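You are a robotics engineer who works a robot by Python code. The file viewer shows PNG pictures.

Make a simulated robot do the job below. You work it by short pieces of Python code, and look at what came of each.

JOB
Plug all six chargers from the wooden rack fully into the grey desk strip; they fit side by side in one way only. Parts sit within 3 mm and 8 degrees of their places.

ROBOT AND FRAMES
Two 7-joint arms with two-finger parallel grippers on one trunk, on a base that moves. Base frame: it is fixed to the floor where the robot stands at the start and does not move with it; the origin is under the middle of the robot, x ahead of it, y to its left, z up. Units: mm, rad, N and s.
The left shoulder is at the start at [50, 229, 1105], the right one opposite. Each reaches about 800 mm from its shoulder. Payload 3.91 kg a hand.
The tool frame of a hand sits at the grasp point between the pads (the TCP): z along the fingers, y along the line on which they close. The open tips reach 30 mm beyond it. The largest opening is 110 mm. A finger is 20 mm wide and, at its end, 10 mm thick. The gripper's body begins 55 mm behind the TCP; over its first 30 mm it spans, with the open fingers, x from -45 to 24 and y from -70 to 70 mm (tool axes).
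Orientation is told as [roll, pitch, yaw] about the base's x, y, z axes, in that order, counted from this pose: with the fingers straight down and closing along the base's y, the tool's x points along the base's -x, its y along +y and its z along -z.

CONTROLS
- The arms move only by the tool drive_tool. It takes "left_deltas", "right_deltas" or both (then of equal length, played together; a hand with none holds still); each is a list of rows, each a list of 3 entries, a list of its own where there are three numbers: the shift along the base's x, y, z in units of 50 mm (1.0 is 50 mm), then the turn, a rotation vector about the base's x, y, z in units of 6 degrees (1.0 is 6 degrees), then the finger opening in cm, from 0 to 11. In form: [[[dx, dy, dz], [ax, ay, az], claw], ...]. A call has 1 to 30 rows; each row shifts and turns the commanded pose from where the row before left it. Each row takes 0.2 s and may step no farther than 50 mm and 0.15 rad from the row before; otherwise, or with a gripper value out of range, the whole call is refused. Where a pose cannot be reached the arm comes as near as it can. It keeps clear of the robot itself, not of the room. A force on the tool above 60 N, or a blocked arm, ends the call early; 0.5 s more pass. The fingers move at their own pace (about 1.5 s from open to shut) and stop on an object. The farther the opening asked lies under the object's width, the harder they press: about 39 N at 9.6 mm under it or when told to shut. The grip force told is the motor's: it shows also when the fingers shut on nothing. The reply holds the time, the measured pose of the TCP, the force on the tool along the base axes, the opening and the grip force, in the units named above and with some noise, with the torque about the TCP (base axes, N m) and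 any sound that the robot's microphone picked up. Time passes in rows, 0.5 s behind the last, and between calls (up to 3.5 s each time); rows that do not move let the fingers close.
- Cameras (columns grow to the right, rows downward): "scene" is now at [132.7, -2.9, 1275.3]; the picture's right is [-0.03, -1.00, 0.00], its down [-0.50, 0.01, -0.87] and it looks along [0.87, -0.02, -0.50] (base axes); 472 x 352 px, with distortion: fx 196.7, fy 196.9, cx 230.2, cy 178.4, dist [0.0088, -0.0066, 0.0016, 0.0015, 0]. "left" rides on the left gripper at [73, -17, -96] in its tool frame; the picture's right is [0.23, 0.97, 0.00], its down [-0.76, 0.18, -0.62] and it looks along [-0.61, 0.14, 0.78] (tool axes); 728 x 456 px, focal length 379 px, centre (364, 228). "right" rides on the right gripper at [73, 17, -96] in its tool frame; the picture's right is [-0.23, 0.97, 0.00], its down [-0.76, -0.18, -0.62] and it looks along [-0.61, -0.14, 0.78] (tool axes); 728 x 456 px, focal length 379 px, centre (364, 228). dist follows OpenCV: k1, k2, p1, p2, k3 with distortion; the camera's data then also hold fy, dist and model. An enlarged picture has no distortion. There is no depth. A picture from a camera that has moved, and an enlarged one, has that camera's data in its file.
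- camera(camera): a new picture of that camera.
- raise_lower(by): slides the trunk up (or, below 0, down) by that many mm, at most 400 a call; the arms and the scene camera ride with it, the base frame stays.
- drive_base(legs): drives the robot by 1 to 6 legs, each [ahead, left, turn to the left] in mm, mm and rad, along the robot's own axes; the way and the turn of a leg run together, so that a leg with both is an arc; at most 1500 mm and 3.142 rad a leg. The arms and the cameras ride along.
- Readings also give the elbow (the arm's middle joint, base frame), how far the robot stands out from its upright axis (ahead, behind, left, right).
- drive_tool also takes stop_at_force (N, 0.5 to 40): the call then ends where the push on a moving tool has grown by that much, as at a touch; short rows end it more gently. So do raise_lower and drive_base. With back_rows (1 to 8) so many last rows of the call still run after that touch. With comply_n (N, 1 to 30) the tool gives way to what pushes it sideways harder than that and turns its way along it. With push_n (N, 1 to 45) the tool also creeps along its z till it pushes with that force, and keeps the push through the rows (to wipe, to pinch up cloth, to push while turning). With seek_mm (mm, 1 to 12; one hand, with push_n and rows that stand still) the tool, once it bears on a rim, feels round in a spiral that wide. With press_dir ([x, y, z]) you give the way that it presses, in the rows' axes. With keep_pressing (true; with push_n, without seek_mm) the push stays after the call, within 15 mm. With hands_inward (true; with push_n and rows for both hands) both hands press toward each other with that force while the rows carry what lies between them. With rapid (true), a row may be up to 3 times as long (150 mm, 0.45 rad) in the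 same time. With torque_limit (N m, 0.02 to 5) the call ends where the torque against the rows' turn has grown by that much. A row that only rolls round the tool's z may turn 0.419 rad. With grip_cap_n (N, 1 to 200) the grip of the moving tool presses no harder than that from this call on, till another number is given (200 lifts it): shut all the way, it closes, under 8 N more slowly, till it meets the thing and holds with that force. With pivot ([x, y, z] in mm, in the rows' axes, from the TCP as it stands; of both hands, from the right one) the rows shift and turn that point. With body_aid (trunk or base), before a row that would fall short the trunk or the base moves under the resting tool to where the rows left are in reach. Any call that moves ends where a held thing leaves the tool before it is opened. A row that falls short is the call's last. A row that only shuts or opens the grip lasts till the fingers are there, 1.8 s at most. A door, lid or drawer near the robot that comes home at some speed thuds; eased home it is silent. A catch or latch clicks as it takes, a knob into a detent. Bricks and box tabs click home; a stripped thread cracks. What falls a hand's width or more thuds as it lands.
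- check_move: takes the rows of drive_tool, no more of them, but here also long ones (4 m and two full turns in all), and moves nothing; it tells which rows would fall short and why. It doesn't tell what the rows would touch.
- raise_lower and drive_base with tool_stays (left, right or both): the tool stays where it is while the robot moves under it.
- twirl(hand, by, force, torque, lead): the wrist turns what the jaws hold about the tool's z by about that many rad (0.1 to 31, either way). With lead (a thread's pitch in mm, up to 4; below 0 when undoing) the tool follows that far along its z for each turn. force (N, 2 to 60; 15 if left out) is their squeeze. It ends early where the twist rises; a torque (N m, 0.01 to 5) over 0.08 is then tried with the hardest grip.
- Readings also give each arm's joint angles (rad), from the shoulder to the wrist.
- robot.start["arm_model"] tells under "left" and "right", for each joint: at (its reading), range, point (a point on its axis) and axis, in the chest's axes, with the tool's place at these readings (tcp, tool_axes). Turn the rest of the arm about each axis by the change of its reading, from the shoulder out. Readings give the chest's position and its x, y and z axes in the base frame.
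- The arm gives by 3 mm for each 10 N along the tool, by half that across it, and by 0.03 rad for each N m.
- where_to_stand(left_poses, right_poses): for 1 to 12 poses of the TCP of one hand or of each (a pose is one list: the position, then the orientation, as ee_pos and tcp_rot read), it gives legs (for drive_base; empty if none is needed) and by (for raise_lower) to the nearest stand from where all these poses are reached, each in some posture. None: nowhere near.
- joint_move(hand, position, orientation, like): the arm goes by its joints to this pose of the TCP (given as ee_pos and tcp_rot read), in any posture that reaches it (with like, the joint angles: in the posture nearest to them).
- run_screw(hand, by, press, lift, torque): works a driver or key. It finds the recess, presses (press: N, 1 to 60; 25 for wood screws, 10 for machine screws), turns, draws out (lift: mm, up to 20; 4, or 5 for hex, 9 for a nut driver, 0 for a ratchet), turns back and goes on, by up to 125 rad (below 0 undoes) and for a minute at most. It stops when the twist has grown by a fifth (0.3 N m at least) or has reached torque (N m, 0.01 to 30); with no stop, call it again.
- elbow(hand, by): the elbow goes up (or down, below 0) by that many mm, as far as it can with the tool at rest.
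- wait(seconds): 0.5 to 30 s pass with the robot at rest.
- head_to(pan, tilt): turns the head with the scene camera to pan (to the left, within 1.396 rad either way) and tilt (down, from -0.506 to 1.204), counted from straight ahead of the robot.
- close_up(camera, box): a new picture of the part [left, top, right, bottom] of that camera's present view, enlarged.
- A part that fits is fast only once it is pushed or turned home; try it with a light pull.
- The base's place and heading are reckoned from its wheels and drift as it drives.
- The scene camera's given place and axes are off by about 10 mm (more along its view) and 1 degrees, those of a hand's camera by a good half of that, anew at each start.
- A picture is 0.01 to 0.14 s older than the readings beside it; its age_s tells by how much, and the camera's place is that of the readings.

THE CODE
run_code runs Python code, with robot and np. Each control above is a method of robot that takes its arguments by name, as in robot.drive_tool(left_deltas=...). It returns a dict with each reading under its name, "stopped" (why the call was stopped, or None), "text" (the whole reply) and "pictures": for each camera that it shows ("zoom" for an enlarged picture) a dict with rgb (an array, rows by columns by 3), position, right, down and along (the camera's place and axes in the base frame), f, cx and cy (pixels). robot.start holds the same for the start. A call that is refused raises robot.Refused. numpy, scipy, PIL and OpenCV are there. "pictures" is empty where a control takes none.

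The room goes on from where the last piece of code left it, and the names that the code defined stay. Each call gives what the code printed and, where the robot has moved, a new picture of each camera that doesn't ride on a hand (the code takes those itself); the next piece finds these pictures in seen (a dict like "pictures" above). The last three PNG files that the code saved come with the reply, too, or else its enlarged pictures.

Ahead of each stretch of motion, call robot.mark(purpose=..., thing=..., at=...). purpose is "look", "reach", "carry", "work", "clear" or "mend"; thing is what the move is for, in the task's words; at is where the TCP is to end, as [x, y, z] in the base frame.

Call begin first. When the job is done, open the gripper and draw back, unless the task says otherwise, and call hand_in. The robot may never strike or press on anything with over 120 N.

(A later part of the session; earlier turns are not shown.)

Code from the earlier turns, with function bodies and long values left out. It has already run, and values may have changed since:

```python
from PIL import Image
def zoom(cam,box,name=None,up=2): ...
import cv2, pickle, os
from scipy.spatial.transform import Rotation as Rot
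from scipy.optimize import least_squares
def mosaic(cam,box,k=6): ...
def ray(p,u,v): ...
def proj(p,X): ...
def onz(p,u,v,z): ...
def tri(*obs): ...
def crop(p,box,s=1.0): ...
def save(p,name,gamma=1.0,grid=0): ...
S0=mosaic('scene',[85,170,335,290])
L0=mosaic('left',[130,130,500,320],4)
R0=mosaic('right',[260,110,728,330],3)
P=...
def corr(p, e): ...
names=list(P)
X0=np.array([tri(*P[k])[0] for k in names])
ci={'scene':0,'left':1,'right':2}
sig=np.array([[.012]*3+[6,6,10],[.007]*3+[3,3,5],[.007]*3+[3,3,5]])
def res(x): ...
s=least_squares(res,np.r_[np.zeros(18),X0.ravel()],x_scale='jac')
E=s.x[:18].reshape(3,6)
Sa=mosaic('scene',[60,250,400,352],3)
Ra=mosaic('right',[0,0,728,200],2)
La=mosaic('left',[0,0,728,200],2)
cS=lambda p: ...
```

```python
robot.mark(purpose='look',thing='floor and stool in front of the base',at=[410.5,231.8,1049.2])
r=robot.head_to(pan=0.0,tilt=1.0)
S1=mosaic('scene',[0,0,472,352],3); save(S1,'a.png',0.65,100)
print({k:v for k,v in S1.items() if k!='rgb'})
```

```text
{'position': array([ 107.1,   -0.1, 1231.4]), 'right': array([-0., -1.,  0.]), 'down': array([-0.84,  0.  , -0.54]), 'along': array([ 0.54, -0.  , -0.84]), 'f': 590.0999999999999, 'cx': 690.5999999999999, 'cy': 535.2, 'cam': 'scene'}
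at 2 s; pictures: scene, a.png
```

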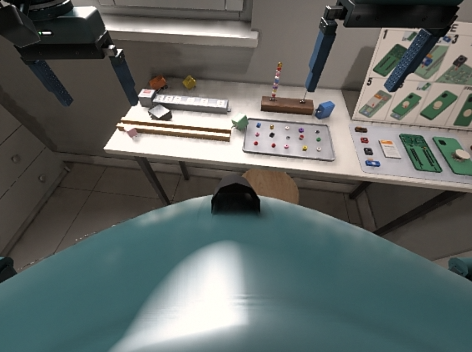

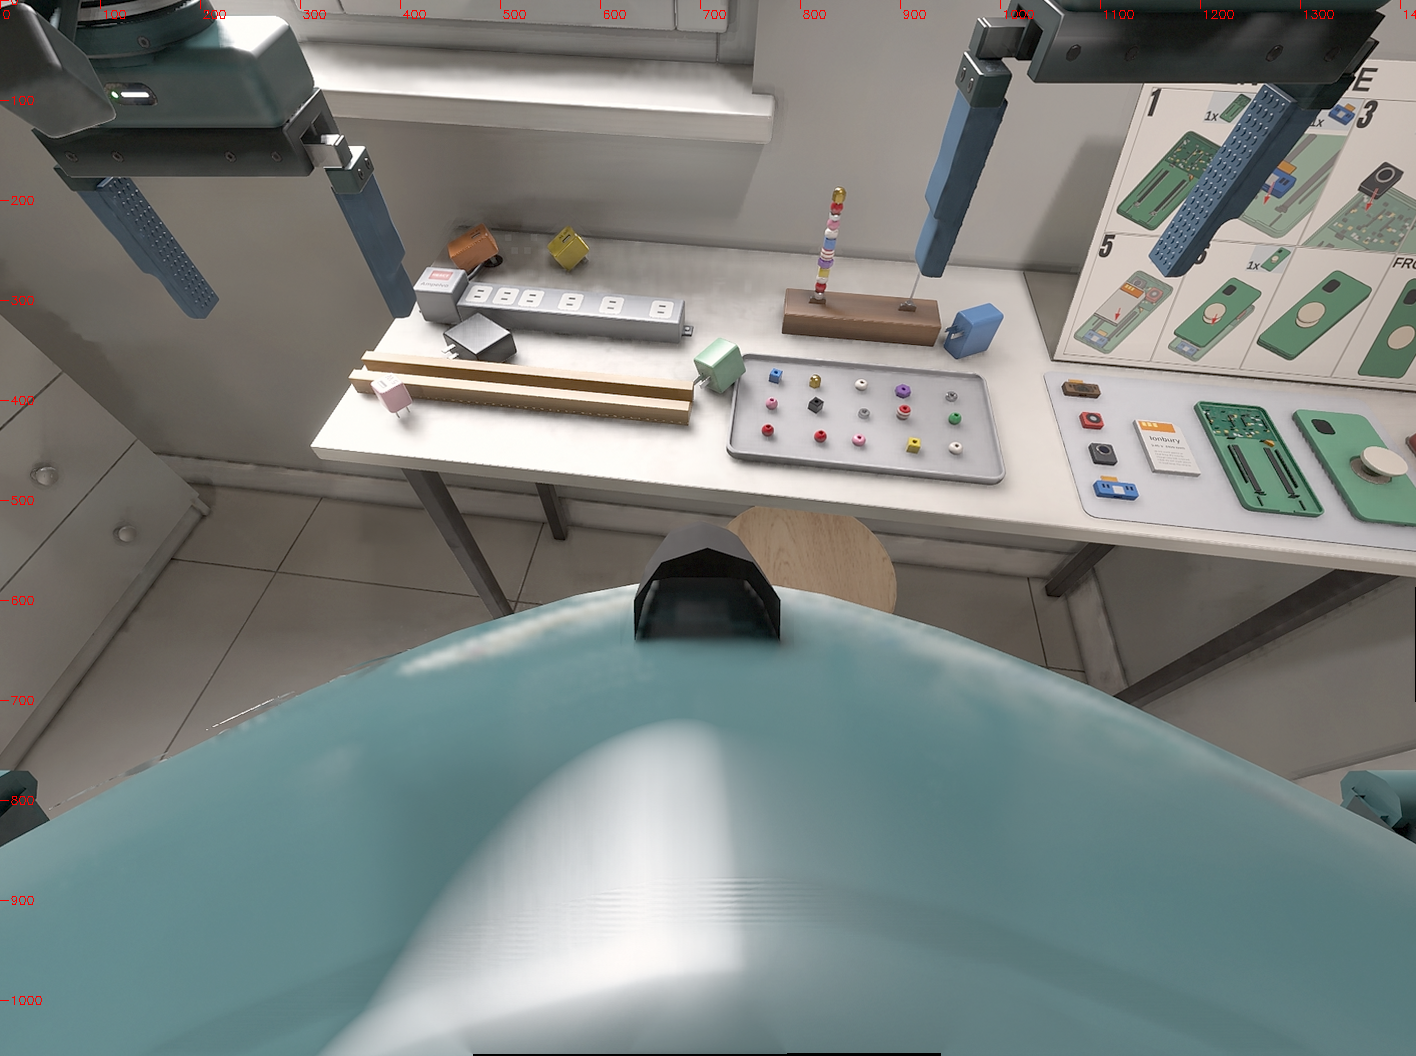

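```python
Lk=mosaic('left',[290,190,440,300],6)
Rg=mosaic('right',[470,165,600,275],6)
Rb=mosaic('right',[275,240,400,315],6)
S1h=mosaic('scene',[95,60,340,160],6)
def panel(ps,name,cols,gamma=1.0,grid=50):
    ims=[]
    for p in ps:
        im=p['rgb'].copy()
        g=p.get('gamma',gamma)
        if g!=1: im=(255*(im/255.)**g).astype(np.uint8)
        if grid:
            for x in range(0,im.shape[1],grid):
                cv2.line(im,(x,0),(x,6),(255,0,0),1)
                if x%(2*grid)==0: cv2.putText(im,str(x),(x+2,16),0,0.4,(255,0,0),1)
            for y in range(0,im.shape[0],grid):
                cv2.line(im,(0,y),(6,y),(255,0,0),1)
                if y%(2*grid)==0: cv2.putText(im,str(y),(8,y+4),0,0.4,(255,0,0),1)
        ims.append(im)
    h=max(i.shape[0] for i in ims);w=max(i.shape[1] for i in ims)
    rows=(len(ims)+cols-1)//cols; o=np.zeros((rows*h,cols*w,3),np.uint8)
    for i,im in enumerate(ims): o[i//cols*h:i//cols*h+im.shape[0],i%cols*w:i%cols*w+im.shape[1]]=im
    Image.fromarray(o).save(name)
def cc(p,u,v,half,size=500,gamma=None):
    q=crop(p,[u-half,v-half,u+half,v+half],size/(2*half))
    if gamma:q['gamma']=gamma
    return q
A=[cc(S0,447,145,62.5,gamma=.55),cc(S0,620,140,62.5,gamma=.55),cc(S0,1380,283,62.5),cc(S0,900,362,62.5),cc(S0,430,320,83.33),cc(S0,236,442,62.5)]
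panel(A,'a.png',3)
save(Lk,'b.png',1,50); panel([Rg,Rb],'c.png',2)
```

```text
at 2 s; pictures: a.png, b.png, c.png
```

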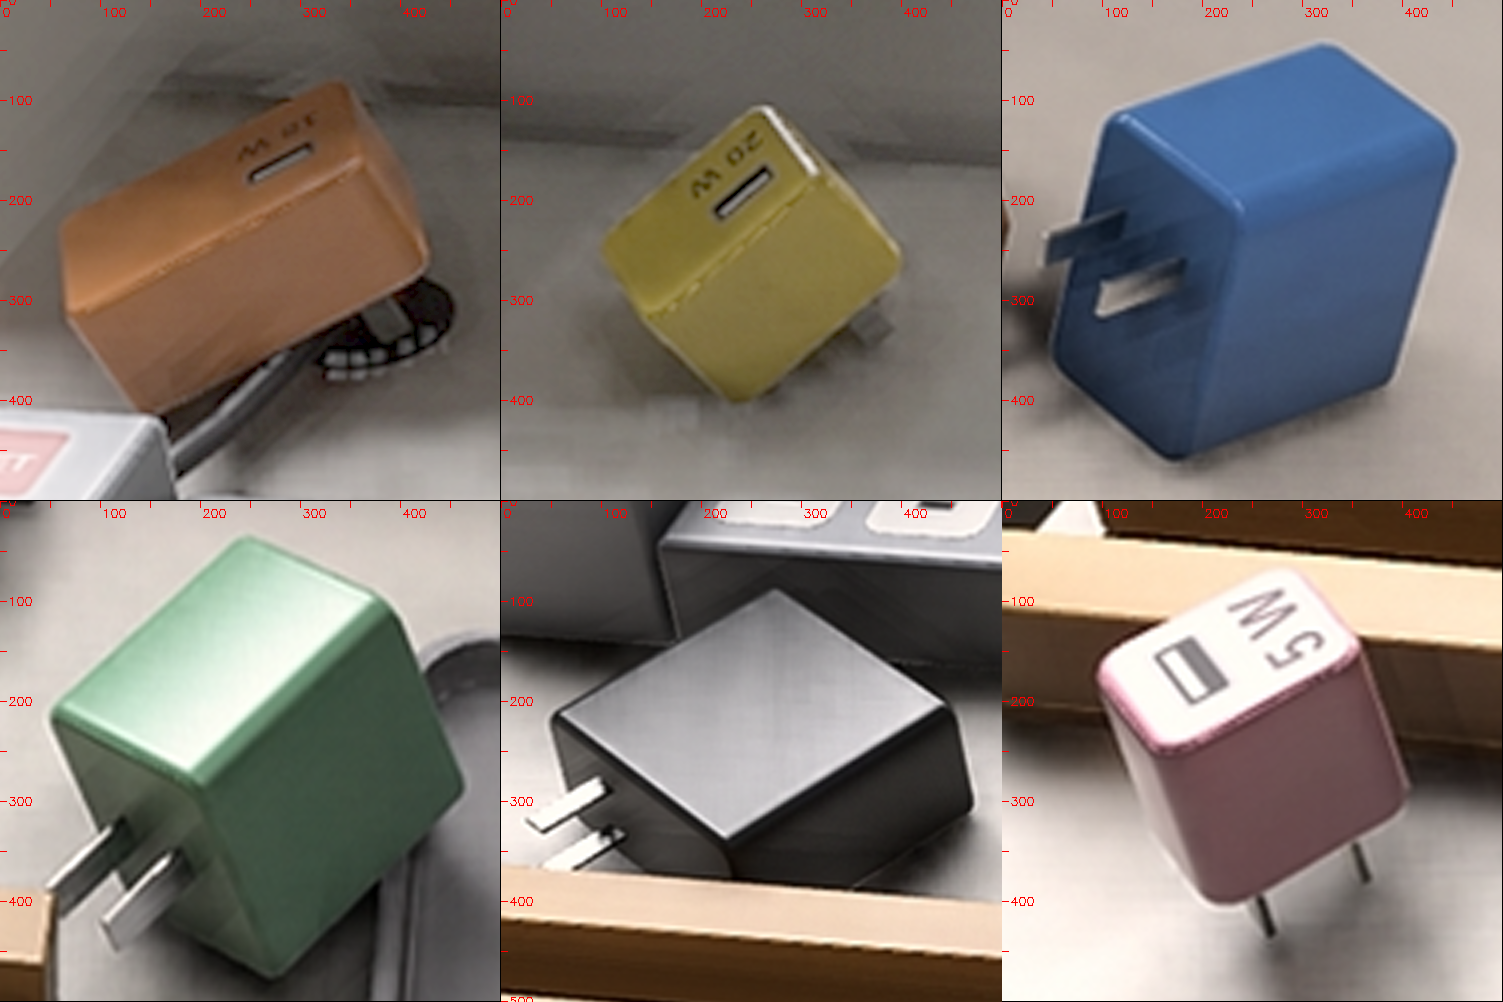

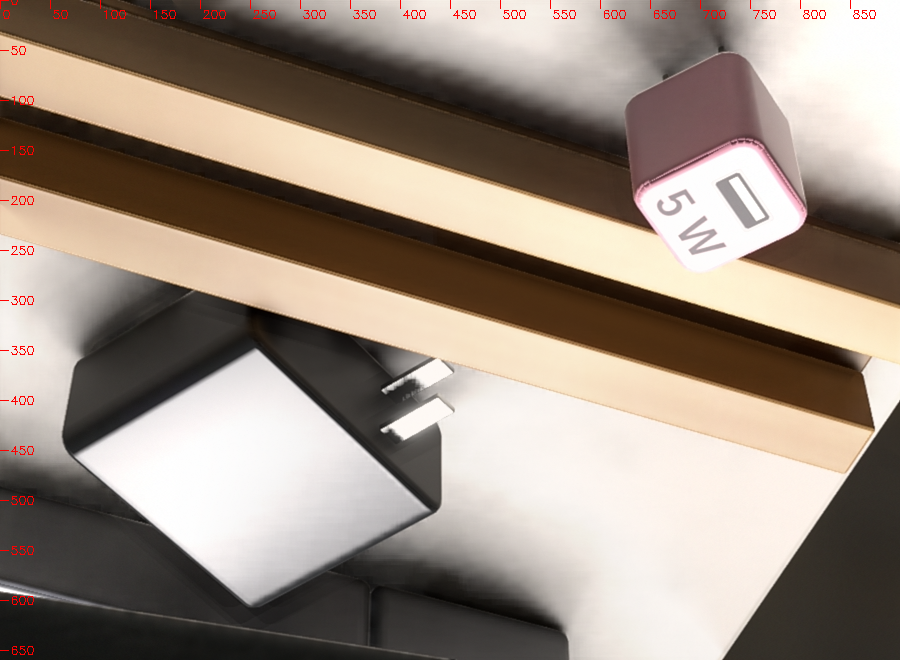

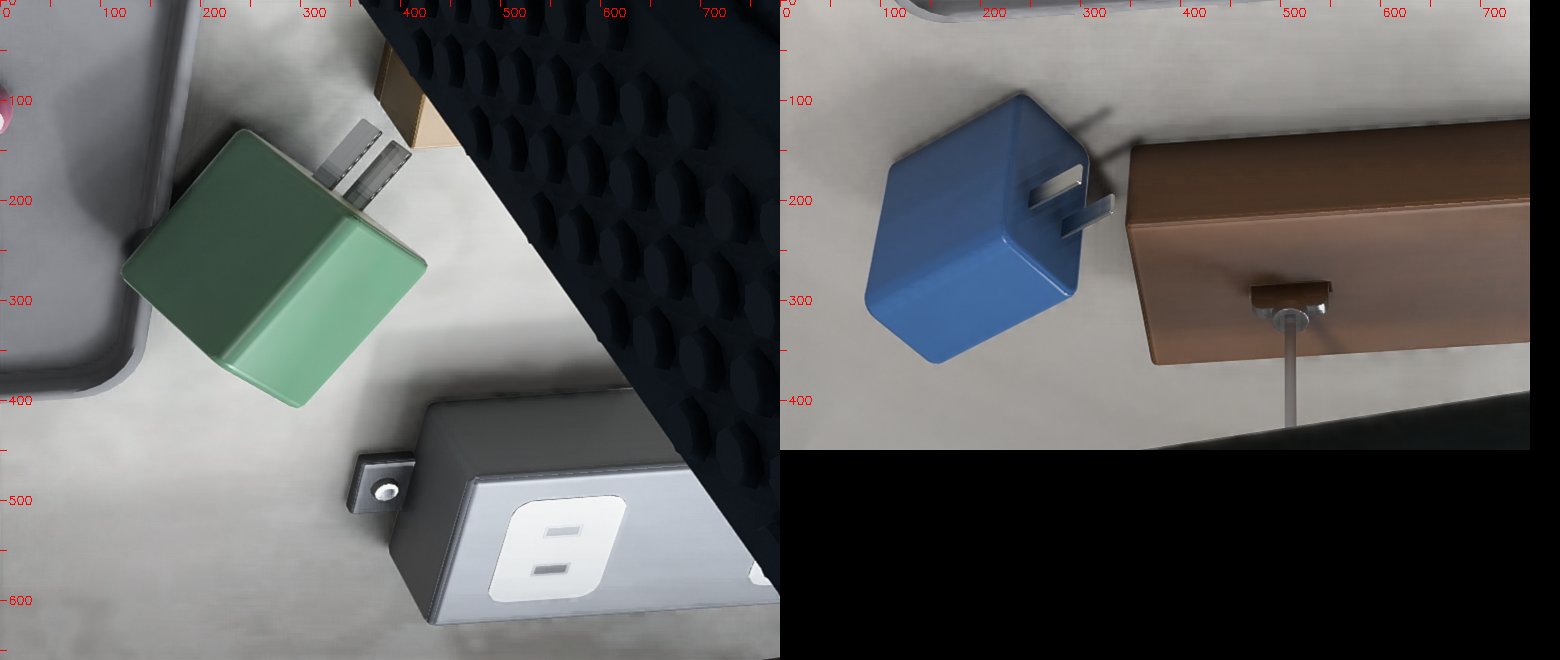

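```python
PL=16.0
def cpt(d,lab):
    T,y0,y1,H=d
    if lab[0]=='t': return np.array([lab[1]*6.35,0,-PL])
    if lab[0]=='b': return np.array([lab[1]*6.35,0,0])
    return np.array([lab[0]*T/2,(y0,y1)[lab[1]],H*lab[2]])
OB={
'blue':[(A[2],{(-1,1,0):(236,197),(1,1,0):(108,112),(1,1,1):(325,37),(-1,1,1):(458,125),(-1,0,1):(388,390),(-1,0,0):(170,470),(1,0,0):(48,370),('t',-1):(98,300),('t',1):(45,250),('b',-1):(182,274),('b',1):(122,227)}),
 (Rb,{(-1,1,0):(224,237),(1,1,0):(297,294),(1,1,1):(154,368),(-1,1,1):(83,305),(-1,0,1):(110,164),(-1,0,0):(243,89),(1,0,0):(310,150),('t',-1):(300,174),('b',-1):(250,199),('t',1):(333,203),('b',1):(282,229)})],
'green':[(A[3],{(-1,1,0):(198,282),(1,1,0):(47,213),(1,1,1):(243,30),(-1,1,1):(395,95),(-1,0,1):(468,295),(-1,0,0):(275,485),('t',-1):(108,437),('b',-1):(187,365),('t',1):(55,402),('b',1):(128,330)}),
 (Rg,{(-1,1,0):(352,214),(1,1,0):(430,264),(1,1,1):(300,411),(-1,1,1):(220,364),(-1,0,1):(118,272),(-1,0,0):(243,125),('t',-1):(372,126),('b',-1):(322,184),('t',1):(401,147),('b',1):(353,202)})],
'black':[(A[4],{(1,1,0):(228,343),(1,0,0):(48,214),(1,0,1):(274,85),(1,1,1):(456,202),(-1,1,1):(474,312),('t',1):(33,324),('b',1):(100,285),('b',-1):(118,332)}),
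 (Lk,{(1,1,0):(256,343),(1,0,0):(442,510),(1,0,1):(252,610),(1,1,1):(63,452),(-1,1,1):(75,360),('t',1):(446,403),('b',1):(389,436),('t',-1):(446,365),('b',-1):(390,396)})],
'pink':[(A[5],{(-1,0,1):(155,262),(1,0,1):(366,148),(1,1,1):(287,60),(-1,1,1):(88,165),(-1,0,0):(215,415),(1,0,0):(415,302),('t',-1):(262,425),('t',1):(358,371)}),
 (Lk,{(-1,0,1):(757,135),(1,0,1):(631,193),(1,1,1):(688,280),(-1,1,1):(812,217),(-1,0,0):(742,45),(1,0,0):(622,100)})],
'orange':[(A[0],{(1,0,1):(66,318),(1,1,1):(372,165),(-1,1,1):(342,75),(-1,0,1):(58,220),(1,0,0):(140,420),(1,1,0):(434,266),('t',1):(400,335)})],
'yellow':[(A[1],{(1,0,1):(148,318),(1,1,1):(318,175),(-1,1,1):(263,98),(-1,0,1):(98,245),(1,0,0):(235,410),(1,1,0):(404,265),('t',1):(381,338)})]}
def fr(X=None,Y=None,Z=None):
    n=lambda v:np.array(v,float)/np.linalg.norm(v)
    if X is None: Z=n(Z);X=n(np.cross(Y,Z));Y=np.cross(Z,X)
    elif Y is None: Z=n(Z);Y=n(np.cross(Z,X));X=np.cross(Y,Z)
    return np.stack([X,Y,Z],1)
init={'blue':(fr(Y=[0,0,1],Z=[.55,-.83,0]),[690,-330,785]),'green':(fr(Y=[0,0,1],Z=[.8,-.55,0]),[615,-20,785]),'black':(fr(X=[0,0,1],Z=[.62,-.78,0]),[675,275,775]),
'pink':(fr(X=[.6,-.8,0],Z=[0,0,1]),[575,325,777]),'orange':(fr(Y=[.3,-.9,.3],Z=[0,.3,.9]),[880,280,778]),'yellow':(fr(Y=[.4,-.8,.4],Z=[-.2,.4,.8]),[880,160,775])}
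def bodypts(d,rv=3.0,rh=1.0,n=5):
    T,y0,y1,H=d; o=[]
    for sx,sy,a0 in((1,1,0),(-1,1,90),(-1,0,180),(1,0,270)):
        c=np.array([sx*(T/2-rv),(y0+rv,y1-rv)[sy]])
        for a in np.radians(a0+np.linspace(0,90,n)):
            u=np.array([np.cos(a),np.sin(a)])
            for b in (0,45,90):
                rr=rv-rh+rh*np.cos(np.radians(b)); dz=rh-rh*np.sin(np.radians(b))
                o.append([*(c+u*rr),dz]);o.append([*(c+u*rr),H-dz])
    return np.array(o)
def prongpts(s): return np.array([[s*6.35+a,b,c] for a in(-.75,.75) for b in(-3.15,3.15) for c in(0,-PL)])
cn=list(OB)
def unpack(x,i):
    v=x[i*10:i*10+10]; return Rot.from_rotvec(v[:3]).as_matrix()@init[cn[i]][0],v[3:6],v[6:10]
def res2(x):
    Ee=x[60:78].reshape(3,6); zt=x[78]; X=x[79:].reshape(-1,3); r=list((Ee/sig).ravel())
    for k,Xk in zip(names2,X):
        for p,u,v in P[k]: r+=list((proj(corr(p,Ee[ci[p['cam']]]),Xk)-[u,v])/1.5)
    D=dict(zip(names2,X))
    for a,b in [('rail1','rail2'),('rail1','rail3'),('rail1','rail4'),('slot6n','slot6f'),('bluebead','white')]: r.append((D[a][2]-D[b][2])/(.7 if a!='bluebead' else 3))
    for a in('tablecorner','railfoot','wood'): r.append((D[a][2]-zt)/.7)
    r.append((D['leg'][2])/10)
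    for i,k in enumerate(cn):
        R,t,d=unpack(x,i)
        for p,o in OB[k]:
            q=corr(p,Ee[ci[p['cam']]]); sc=p['f']/np.linalg.norm(t-p['position'])
            r+=list(((proj(q,np.array([R@cpt(d,l)+t for l in o]))-np.array(list(o.values())))/sc/0.8).ravel())
        r.append(((bodypts(d,n=3)@R.T+t)[:,2].min()-zt)/.7 if k!='pink' else (t[2]-PL-zt)/.7)
        if k in('orange','yellow'): r.append(((np.r_[prongpts(1),prongpts(-1)]@R.T+t)[:,2].min()-zt)/1.5); r.append(R[2,0]/.05)
        if k=='pink': r.append((d[1]+d[2])/2)
    return np.array(r)
P['leg']=[(Sa,291,297),(La,787,117),(Ra,1140,25)]
names2=[k for k in P if k[:2] not in('bk','gr','pi') and k not in('bl1','bl2')]
x0=np.r_[np.concatenate([np.r_[0,0,0,init[k][1],28,-20,20,40] for k in cn]),E.ravel(),761,np.array([tri(*[(cS(p),u,v) for p,u,v in P[k]])[0] for k in names2]).ravel()]
s=least_squares(res2,x0,x_scale='jac',max_nfev=40)
E=s.x[60:78].reshape(3,6);ZT=s.x[78];print(s.cost,ZT);print(E[:,:3]*57.3,E[:,3:])
CH={}
for i,k in enumerate(cn):
    R,t,d=unpack(s.x,i);CH[k]=dict(R=R,t=t.copy(),d=d.copy());print(k,'t',t,'T,y0,y1,H',d,'W',round(d[2]-d[1],1),'X',R[:,0],'Y',R[:,1],'Z',R[:,2])
D=dict(zip(names2,s.x[79:].reshape(-1,3)));print(D)
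zs=D['slot6n'][2]
SK=np.array([(onz(cS(S0),a,b,zs)+onz(cS(S0),c,d_,zs))/2 for a,b,c,d_ in[(448,222,440,234),(499,227,492,238),(547,230,540,242),(621,236,615,248),(697,241,692,253),(790,245,787,257)]]);print(SK,np.linalg.norm(np.diff(SK,axis=0),axis=1))
print('head',onz(cS(S0),402,247,zs),onz(cS(S0),431,207,zs),'end',onz(cS(S0),825,277,zs),onz(cS(S0),832,234,zs))
```

```text
31.59899797065171 767.6628245851953
[[ 1.38  0.5  -0.01]
 [ 0.12 -0.04  0.36]
 [ 0.22  0.57 -0.21]] [[ -8.16   5.78 -11.54]
 [ -1.48  -1.79   4.43]
 [ -0.27   3.47  -6.11]]
blue t [ 680.59 -315.25  801.74] T,y0,y1,H [ 26.22 -33.34  17.45  45.36] W 50.8 X [ 0.92  0.38 -0.03] Y [ 0.03 -0.    1.  ] Z [ 0.38 -0.92 -0.01]
green t [615.48 -17.32 788.57] T,y0,y1,H [ 31.67 -18.97  18.74  41.17] W 37.7 X [ 0.74  0.63 -0.24] Y [0.05 0.31 0.95] Z [ 0.67 -0.71  0.2 ]
black t [669.88 277.8  782.43] T,y0,y1,H [ 28.36 -18.31  43.75  52.62] W 62.1 X [0.02 0.01 1.  ] Y [-0.64 -0.77  0.02] Z [ 0.77 -0.64 -0.01]
pink t [577.84 321.15 783.89] T,y0,y1,H [ 25.75 -11.14  11.39  29.07] W 22.5 X [ 0.7  -0.71  0.  ] Y [0.71 0.7  0.02] Z [-0.02 -0.01  1.  ]
orange t [879.55 278.57 782.65] T,y0,y1,H [ 36.8  -44.83  13.86  25.57] W 58.7 X [-0.93 -0.36  0.03] Y [ 0.35 -0.88  0.33] Z [-0.09  0.31  0.95]
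yellow t [878.07 154.26 781.88] T,y0,y1,H [ 30.84 -27.5   13.15  28.06] W 40.7 X [-0.89 -0.46  0.02] Y [ 0.4  -0.76  0.51] Z [-0.22  0.46  0.86]
{'tablecorner': array([531.04, 407.17, 767.67]), 'rail1': array([613.68, 382.66, 788.31]), 'rail2': array([627.26, 381.97, 788.29]), 'rail3': array([645.7 , 378.43, 788.36]), 'rail4': array([659.3 , 376.75, 788.32]), 'railfoot': array([612.54, 382.22, 767.61]), 'screw': array([722.13,   3.72, 772.33]), 'bluebead': array([632.36, -97.48, 779.07]), 'white': array([ 519.69, -279.22,  777.74]), 'slot6n': array([721.16,  36.19, 796.92]), 'slot6f': array([733.47,  34.58, 796.92]), 'wood': array([ 719.26, -114.25,  767.74]), 'leg': array([608.7 , 364.14,  -4.66])}
[[758.56 263.88 796.92]
 [752.67 228.71 796.92]
 [748.   196.4  796.92]
 [740.2  146.67 796.92]
 [733.51  96.4  796.92]
 [727.58  35.44 796.92]] [35.66 32.64 50.34 50.71 61.25]
head [739.05 285.32 796.92] [782.28 279.25 796.92] end [700.94  11.94 796.92] [744.52   7.29 796.92]
at 2 s; pictures: none, as the robot has not moved
```

```python
AM=robot.start['arm_model']
def rotm(ax,a):
    K=np.array([[0,-ax[2],ax[1]],[ax[2],0,-ax[0]],[-ax[1],ax[0],0]]); return np.eye(3)+np.sin(a)*K+(1-np.cos(a))*K@K
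_AM={h:dict(at=np.array(AM[h]['at']),p=np.array(AM[h]['point']),ax=np.array([np.array(a)/np.linalg.norm(a) for a in AM[h]['axis']]),rng=np.array(AM[h]['range']),tcp=np.array(AM[h]['tcp']),R=np.array(AM[h]['tool_axes']).T) for h in('left','right')}
def fk(h,q):
    m=_AM[h];R=np.eye(3);t=np.zeros(3);pts=[];axs=[]
    for i in range(7):
        pts.append(R@m['p'][i]+t);axs.append(R@m['ax'][i])
        Ri=rotm(m['ax'][i],q[i]-m['at'][i]); t=t+R@(m['p'][i]-Ri@m['p'][i]); R=R@Ri
    return R@m['tcp']+t,R@m['R'],np.array(pts),np.array(axs)
R0T=np.diag([-1.,1,-1])
def rpy2R(r): return Rot.from_euler('xyz',r).as_matrix()@R0T
def R2rpy(R): return Rot.from_matrix(R@R0T.T).as_euler('xyz')
def ik1(h,p,R,q0,it=80):
    m=_AM[h];q=np.array(q0,float);lo=m['rng'][:,0]+.03;hi=m['rng'][:,1]-.03
    for _ in range(it):
        t,Rq,pts,axs=fk(h,q); e=np.r_[p-t,200*Rot.from_matrix(R@Rq.T).as_rotvec()]
        if np.linalg.norm(e)<.3:break
        J=np.r_[np.cross(axs,t-pts).T,200*axs.T]
        free=np.ones(7)
        for _2 in range(2):
            Jf=J*free; dq=Jf.T@np.linalg.solve(Jf@Jf.T+100*np.eye(6),e)
            bad=((q<=lo)&(dq<0))|((q>=hi)&(dq>0))
            if not bad.any():break
            free[bad]=0
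        dq*=min(1,.35/max(1e-9,np.abs(dq).max())); q=np.clip(q+dq,lo,hi)
    return q,np.linalg.norm(e)
def ik(h,p,R,stand,n=12,seed=0):
    x,y,th,z=stand;Rb_=rotm([0,0,1],th);pl=Rb_.T@(np.array(p)-[x,y,z]);Rl=Rb_.T@R;m=_AM[h];rg=np.random.default_rng(seed);out=[]
    for k in range(n):
        q0=m['at']+(rg.normal(size=7)*[.3,.3,.5,.3,.8,.5,2] if k else 0); q0=np.clip(q0,m['rng'][:,0]+.05,m['rng'][:,1]-.05)
        q,e=ik1(h,pl,Rl,q0)
        mar=np.minimum(q-m['rng'][:,0],m['rng'][:,1]-q).min()
        out.append((e if e>.5 else 0,-mar,q,Rb_@fk(h,q)[2][3]+[x,y,z]))
    out.sort(key=lambda a:a[:2]);return out
def graspR(kind,al,cam):
    # tool axes in the charger's frame; al = lean of the hand from the charger's +Z, towards +Y (X grip) or +X (Y grip); cam=+1: camera on the lean (under) side
    a=np.radians(al); L=np.array([0,1.,0]) if kind=='X' else np.array([1.,0,0]); Z=np.array([0,0,1.])
    z=-(np.cos(a)*Z+np.sin(a)*L); x=cam*(np.cos(a)*L-np.sin(a)*Z); return np.stack([x,np.cross(z,x),z],1)
U=(SK[5]-SK[0]);U/=np.linalg.norm(U)
def finalR(s): return fr(Y=s*U,Z=[0,0,1])
jobs=[('green','X',50,0,1,[0,5,28]),('black','Y',60,4,1,[4,12,30]),('blue','X',90,2,-1,[0,20,15]),('pink','X',0,1,1,[0,0,38]),('yellow','X',0,3,-1,[0,-5,38]),('orange','X',0,5,-1,[0,-10,36])]
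for stand in[(250,320,0,1000)]:
  for k,kind,al,si,sg,g in jobs:
    c=CH[k]
    for h in('left','right'):
      for cam in(1,-1):
        G=graspR(kind,al,cam)
        a=ik(h,c['R']@g+c['t'],c['R']@G,stand,6)[0]
        if k=='blue': G=graspR('X',0,cam)
        b=ik(h,finalR(sg)@g+SK[si],finalR(sg)@G,stand,6)[0]
        print(k,h,cam,'pick %.0f m%.2f'%(a[0],-a[1]),a[2],'| put %.0f m%.2f'%(b[0],-b[1]),b[2])
```

```text
green left 1 pick 183 m0.03 [ 1.6  -0.37 -1.82  0.88 -0.98  1.29 -2.57] | put 37 m0.03 [ 1.65 -0.37 -1.88  0.84 -1.77  1.98 -0.63]
green left -1 pick 175 m0.03 [ 1.61 -0.37 -1.83  0.91 -0.96  1.26  0.55] | put 37 m0.03 [ 1.65 -0.37 -1.88  0.84 -1.77  1.98  2.51]
green right 1 pick 0 m0.28 [ 2.    1.06 -2.29  1.58 -0.96  1.61 -1.87] | put 0 m0.53 [ 0.94  0.6  -0.84  1.66 -1.55  1.21  2.47]
green right -1 pick 0 m0.09 [ 1.27  1.14 -1.29  1.58 -1.26  1.92  1.43] | put 0 m0.86 [ 1.23  0.73 -1.27  1.66 -1.28  0.94 -0.72]
black left 1 pick 0 m0.06 [ 1.6  -0.34 -1.9   0.7  -1.11  1.88 -2.83] | put 8 m0.03 [ 1.19 -0.37 -1.49  1.27 -2.83  1.54 -1.7 ]
black left -1 pick 0 m0.07 [ 1.54 -0.32 -1.76  0.7  -1.26  1.94  0.34] | put 8 m0.03 [ 1.19 -0.37 -1.49  1.27 -2.83  1.54  1.44]
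black right 1 pick 0 m0.61 [ 1.57  0.52 -1.73  1.5  -1.02  1.4  -1.55] | put 0 m0.03 [ 1.98  0.91 -2.35  2.33 -2.83  1.27 -1.17]
black right -1 pick 0 m0.62 [ 1.72  0.48 -1.95  1.5  -0.85  1.28  1.5 ] | put 0 m0.03 [ 1.98  0.91 -2.35  2.33 -2.83  1.27  1.97]
blue left 1 pick 446 m0.03 [ 1.31 -0.37 -1.54  0.8  -1.91  1.08 -2.48] | put 0 m0.22 [ 1.46 -0.18 -1.37  0.96 -1.79  1.69  2.55]
blue left -1 pick 399 m0.03 [ 1.55 -0.37 -1.91  1.05 -1.51  0.63  0.62] | put 0 m0.23 [ 1.6  -0.17 -1.62  0.96 -1.52  1.55 -0.58]
blue right 1 pick 0 m0.39 [ 1.63  1.22 -1.62  0.83 -1.57  1.61 -2.37] | put 0 m0.53 [ 1.68  0.47 -1.71  1.53 -1.47  1.48 -0.39]
blue right -1 pick 0 m0.25 [ 1.25  1.18 -0.94  0.83 -1.9   1.76  0.75] | put 0 m0.21 [ 1.33  0.44 -1.23  1.53 -1.8   1.8   2.73]
pink left 1 pick 0 m0.29 [ 1.48  0.28 -1.44  2.02 -1.63  1.72  2.51] | put 0 m0.28 [ 1.64 -0.13 -1.6   1.   -1.49  1.58 -0.58]
pink left -1 pick 0 m0.49 [ 1.72  0.28 -1.67  2.02 -1.48  1.48 -0.63] | put 0 m0.26 [ 1.51 -0.14 -1.37  1.   -1.74  1.72  2.55]
pink right 1 pick 0 m0.48 [ 1.74  0.29 -1.69  2.03 -1.47  1.43  0.94] | put 0 m0.19 [ 1.4   0.41 -1.24  1.5  -1.75  1.81  2.75]
pink right -1 pick 0 m0.48 [ 1.74  0.29 -1.69  2.03 -1.47  1.43 -2.2 ] | put 0 m0.50 [ 1.72  0.43 -1.71  1.5  -1.43  1.51 -0.39]
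yellow left 1 pick 0 m0.17 [ 1.51 -0.23 -1.52  0.54 -1.45  1.05 -0.38] | put 20 m0.03 [ 1.7  -0.37 -1.73  0.72 -1.34  1.49  2.56]
yellow left -1 pick 0 m0.13 [ 1.38 -0.27 -1.07  0.54 -1.92  1.18  2.75] | put 20 m0.03 [ 1.69 -0.37 -1.72  0.71 -1.36  1.5  -0.59]
yellow right 1 pick 0 m0.16 [ 1.39  0.16 -1.31  1.   -2.37  1.84  1.8 ] | put 0 m0.46 [ 1.69  0.69 -1.66  1.65 -1.48  1.55 -0.48]
yellow right -1 pick 0 m0.35 [ 1.61  0.17 -1.75  1.   -1.94  1.66 -1.22] | put 0 m0.19 [ 1.36  0.66 -1.2   1.65 -1.72  1.82  2.65]
orange left 1 pick 0 m0.41 [ 1.54  0.01 -1.53  0.7  -1.43  1.3  -0.54] | put 128 m0.03 [ 1.55 -0.37 -1.45  0.73 -1.72  1.44  2.81]
orange left -1 pick 0 m0.37 [ 1.4  -0.03 -1.1   0.7  -1.85  1.46  2.59] | put 103 m0.03 [ 1.56 -0.37 -1.54  0.79 -1.62  1.4  -0.35]
orange right 1 pick 4 m0.03 [ 1.55 -0.37 -1.31  0.06 -2.17  1.62  1.67] | put 0 m0.41 [ 1.64  0.99 -1.59  1.7  -1.53  1.6  -0.72]
orange right -1 pick 4 m0.03 [ 1.58 -0.37 -1.8   0.16 -1.66  1.61 -1.42] | put 0 m0.20 [ 1.3   0.94 -1.13  1.7  -1.7   1.81  2.41]
at 2 s; pictures: none, as the robot has not moved
```

```python
robot.mark(purpose='reach',thing='stand in front of the chargers and desk strip',at=[680,567,1049])
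r=robot.head_to(pan=-0.4,tilt=0.62)
r=robot.drive_base(legs=[[30,335,0],[240,0,0]]); print(r['text'])
```

```text
clock: 8.8
left_ee_pos: [676.7, 568.1, 1047.8]
left_tcp_rot: [0.001, -0.004, 0.005]
left_wrist_force: [0.6, -0.6, -0.3]
left_torque: [0.01, -0.01, 0.04]
left_grip_width: 110.0
left_grasp_force: 0.1
left_joint angles: [1.775, 0.937, -1.384, 1.915, -1.332, 1.855, -2.117]
left_elbow: [510.4, 802.7, 1146.4]
right_ee_pos: [644.4, 156.5, 1095.5]
right_tcp_rot: [0.0, 0.0, 0.005]
right_wrist_force: [0.2, 0.3, -0.2]
right_torque: [0.01, 0.05, 0.0]
right_grip_width: 110.1
right_grasp_force: 0.1
right_joint angles: [1.742, 0.771, -1.155, 1.95, -1.232, 2.011, -1.862]
right_elbow: [549.2, -95.7, 1156.8]
trunk travel left (down, up): [-325.0, 178.0]
robot x, y, heading: [270.5, 336.4, 0.002]
stands out: [457.0, 295.0, 533.0, 500.0]
chest position: [267.4, 334.5, 1104.3]
chest axes: [[1.0, 0.0049, -0.0003], [-0.0049, 1.0, 0.0], [0.0003, 0.0, 1.0]]
head pan, tilt: [-0.4, 0.62]
at 9 s; pictures: scene
```

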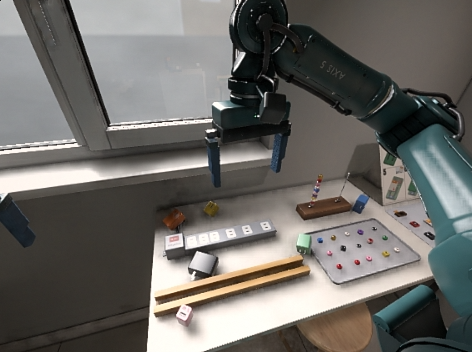

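```python
S2=mosaic('scene',[140,160,380,345],6); save(S2,'a.png',0.8,100)
R2=mosaic('right',[60,0,728,340],2); save(R2,'b.png',0.7,100)
S2w=mosaic('scene',[100,0,472,250],3); save(S2w,'c.png',0.7,100)
L2=mosaic('left',[0,0,400,300],2)
```

```text
at 9 s; pictures: a.png, b.png, c.png
```

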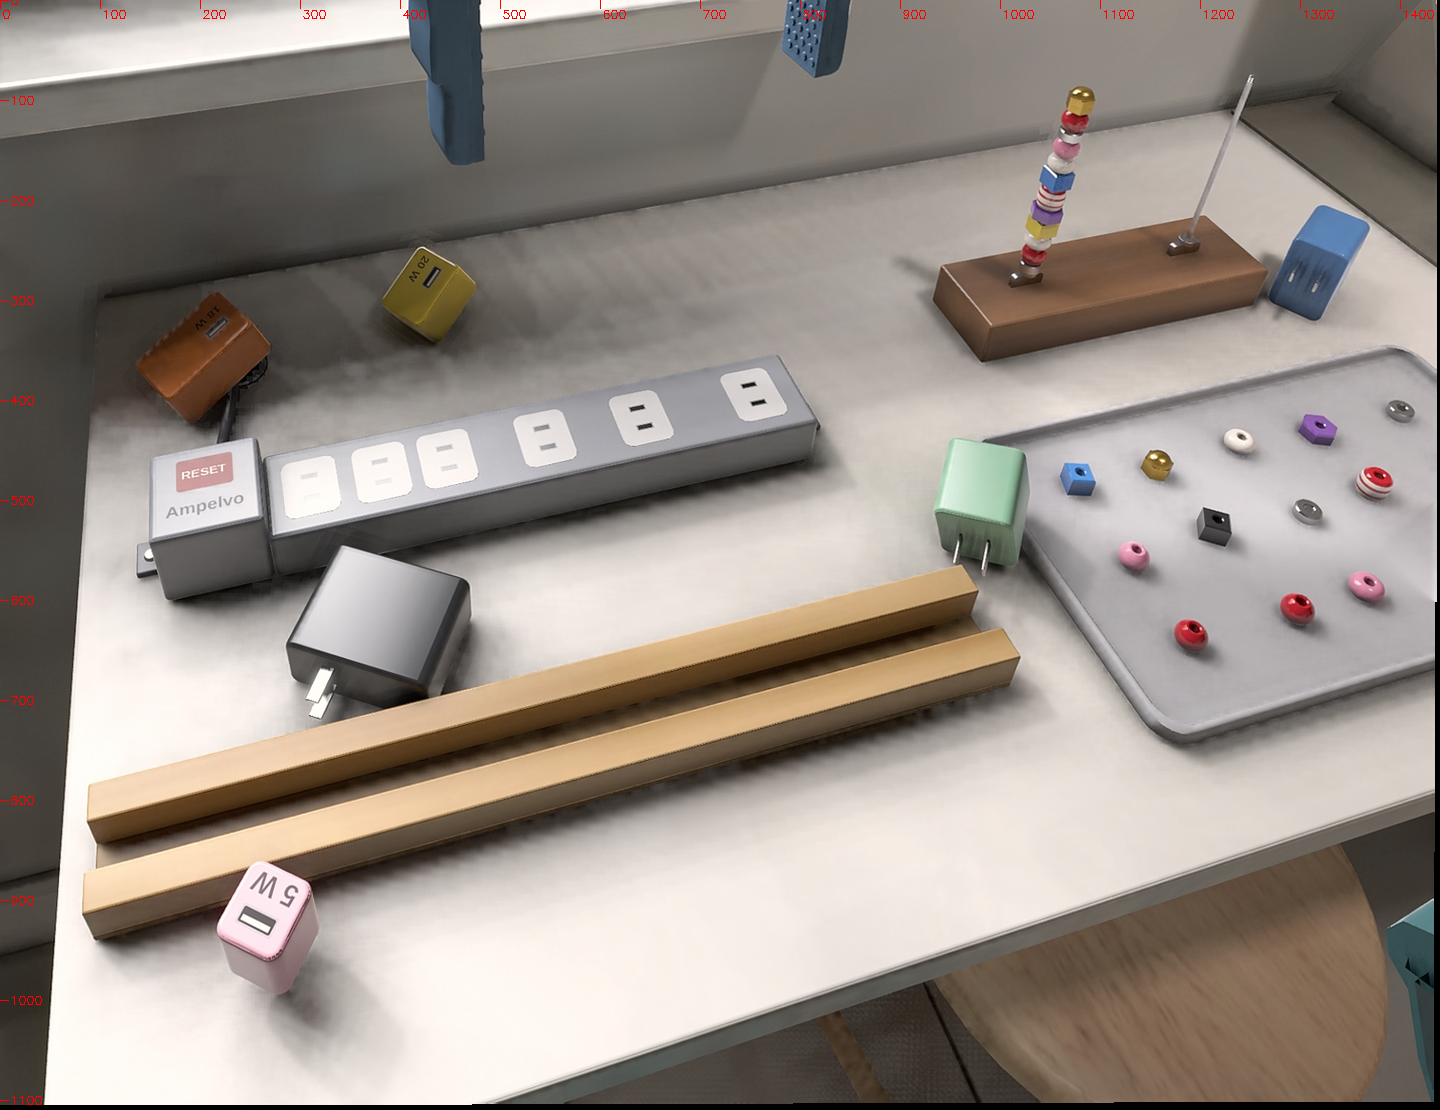

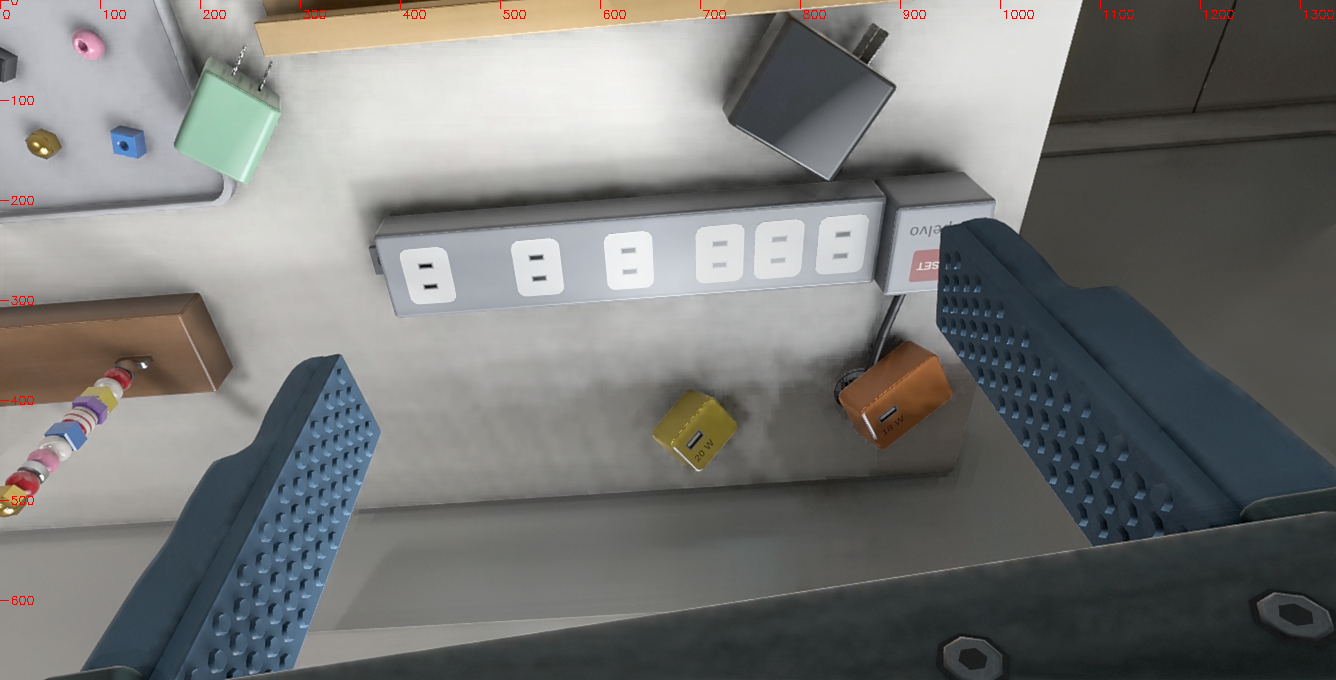

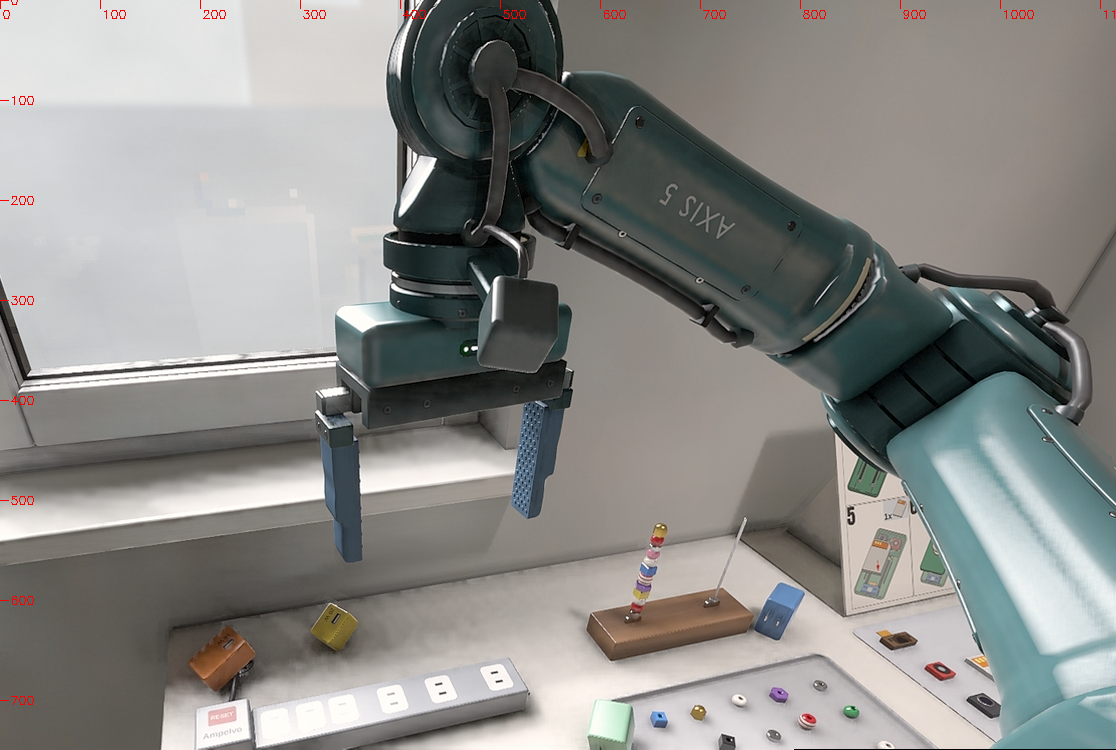

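```python
R2s=mosaic('right',[235,80,570,170],6); R2g=mosaic('right',[70,10,215,110],6); R2k=mosaic('right',[405,0,526,100],6); R2o=mosaic('right',[370,160,550,245],6)
save(crop(R2s,[0,0,2010,540],0.75),'a.png',1,100); panel([R2g,R2k],'b.png',2,0.8); save(R2o,'c.png',0.6,100)
```

```text
at 9 s; pictures: a.png, b.png, c.png
```

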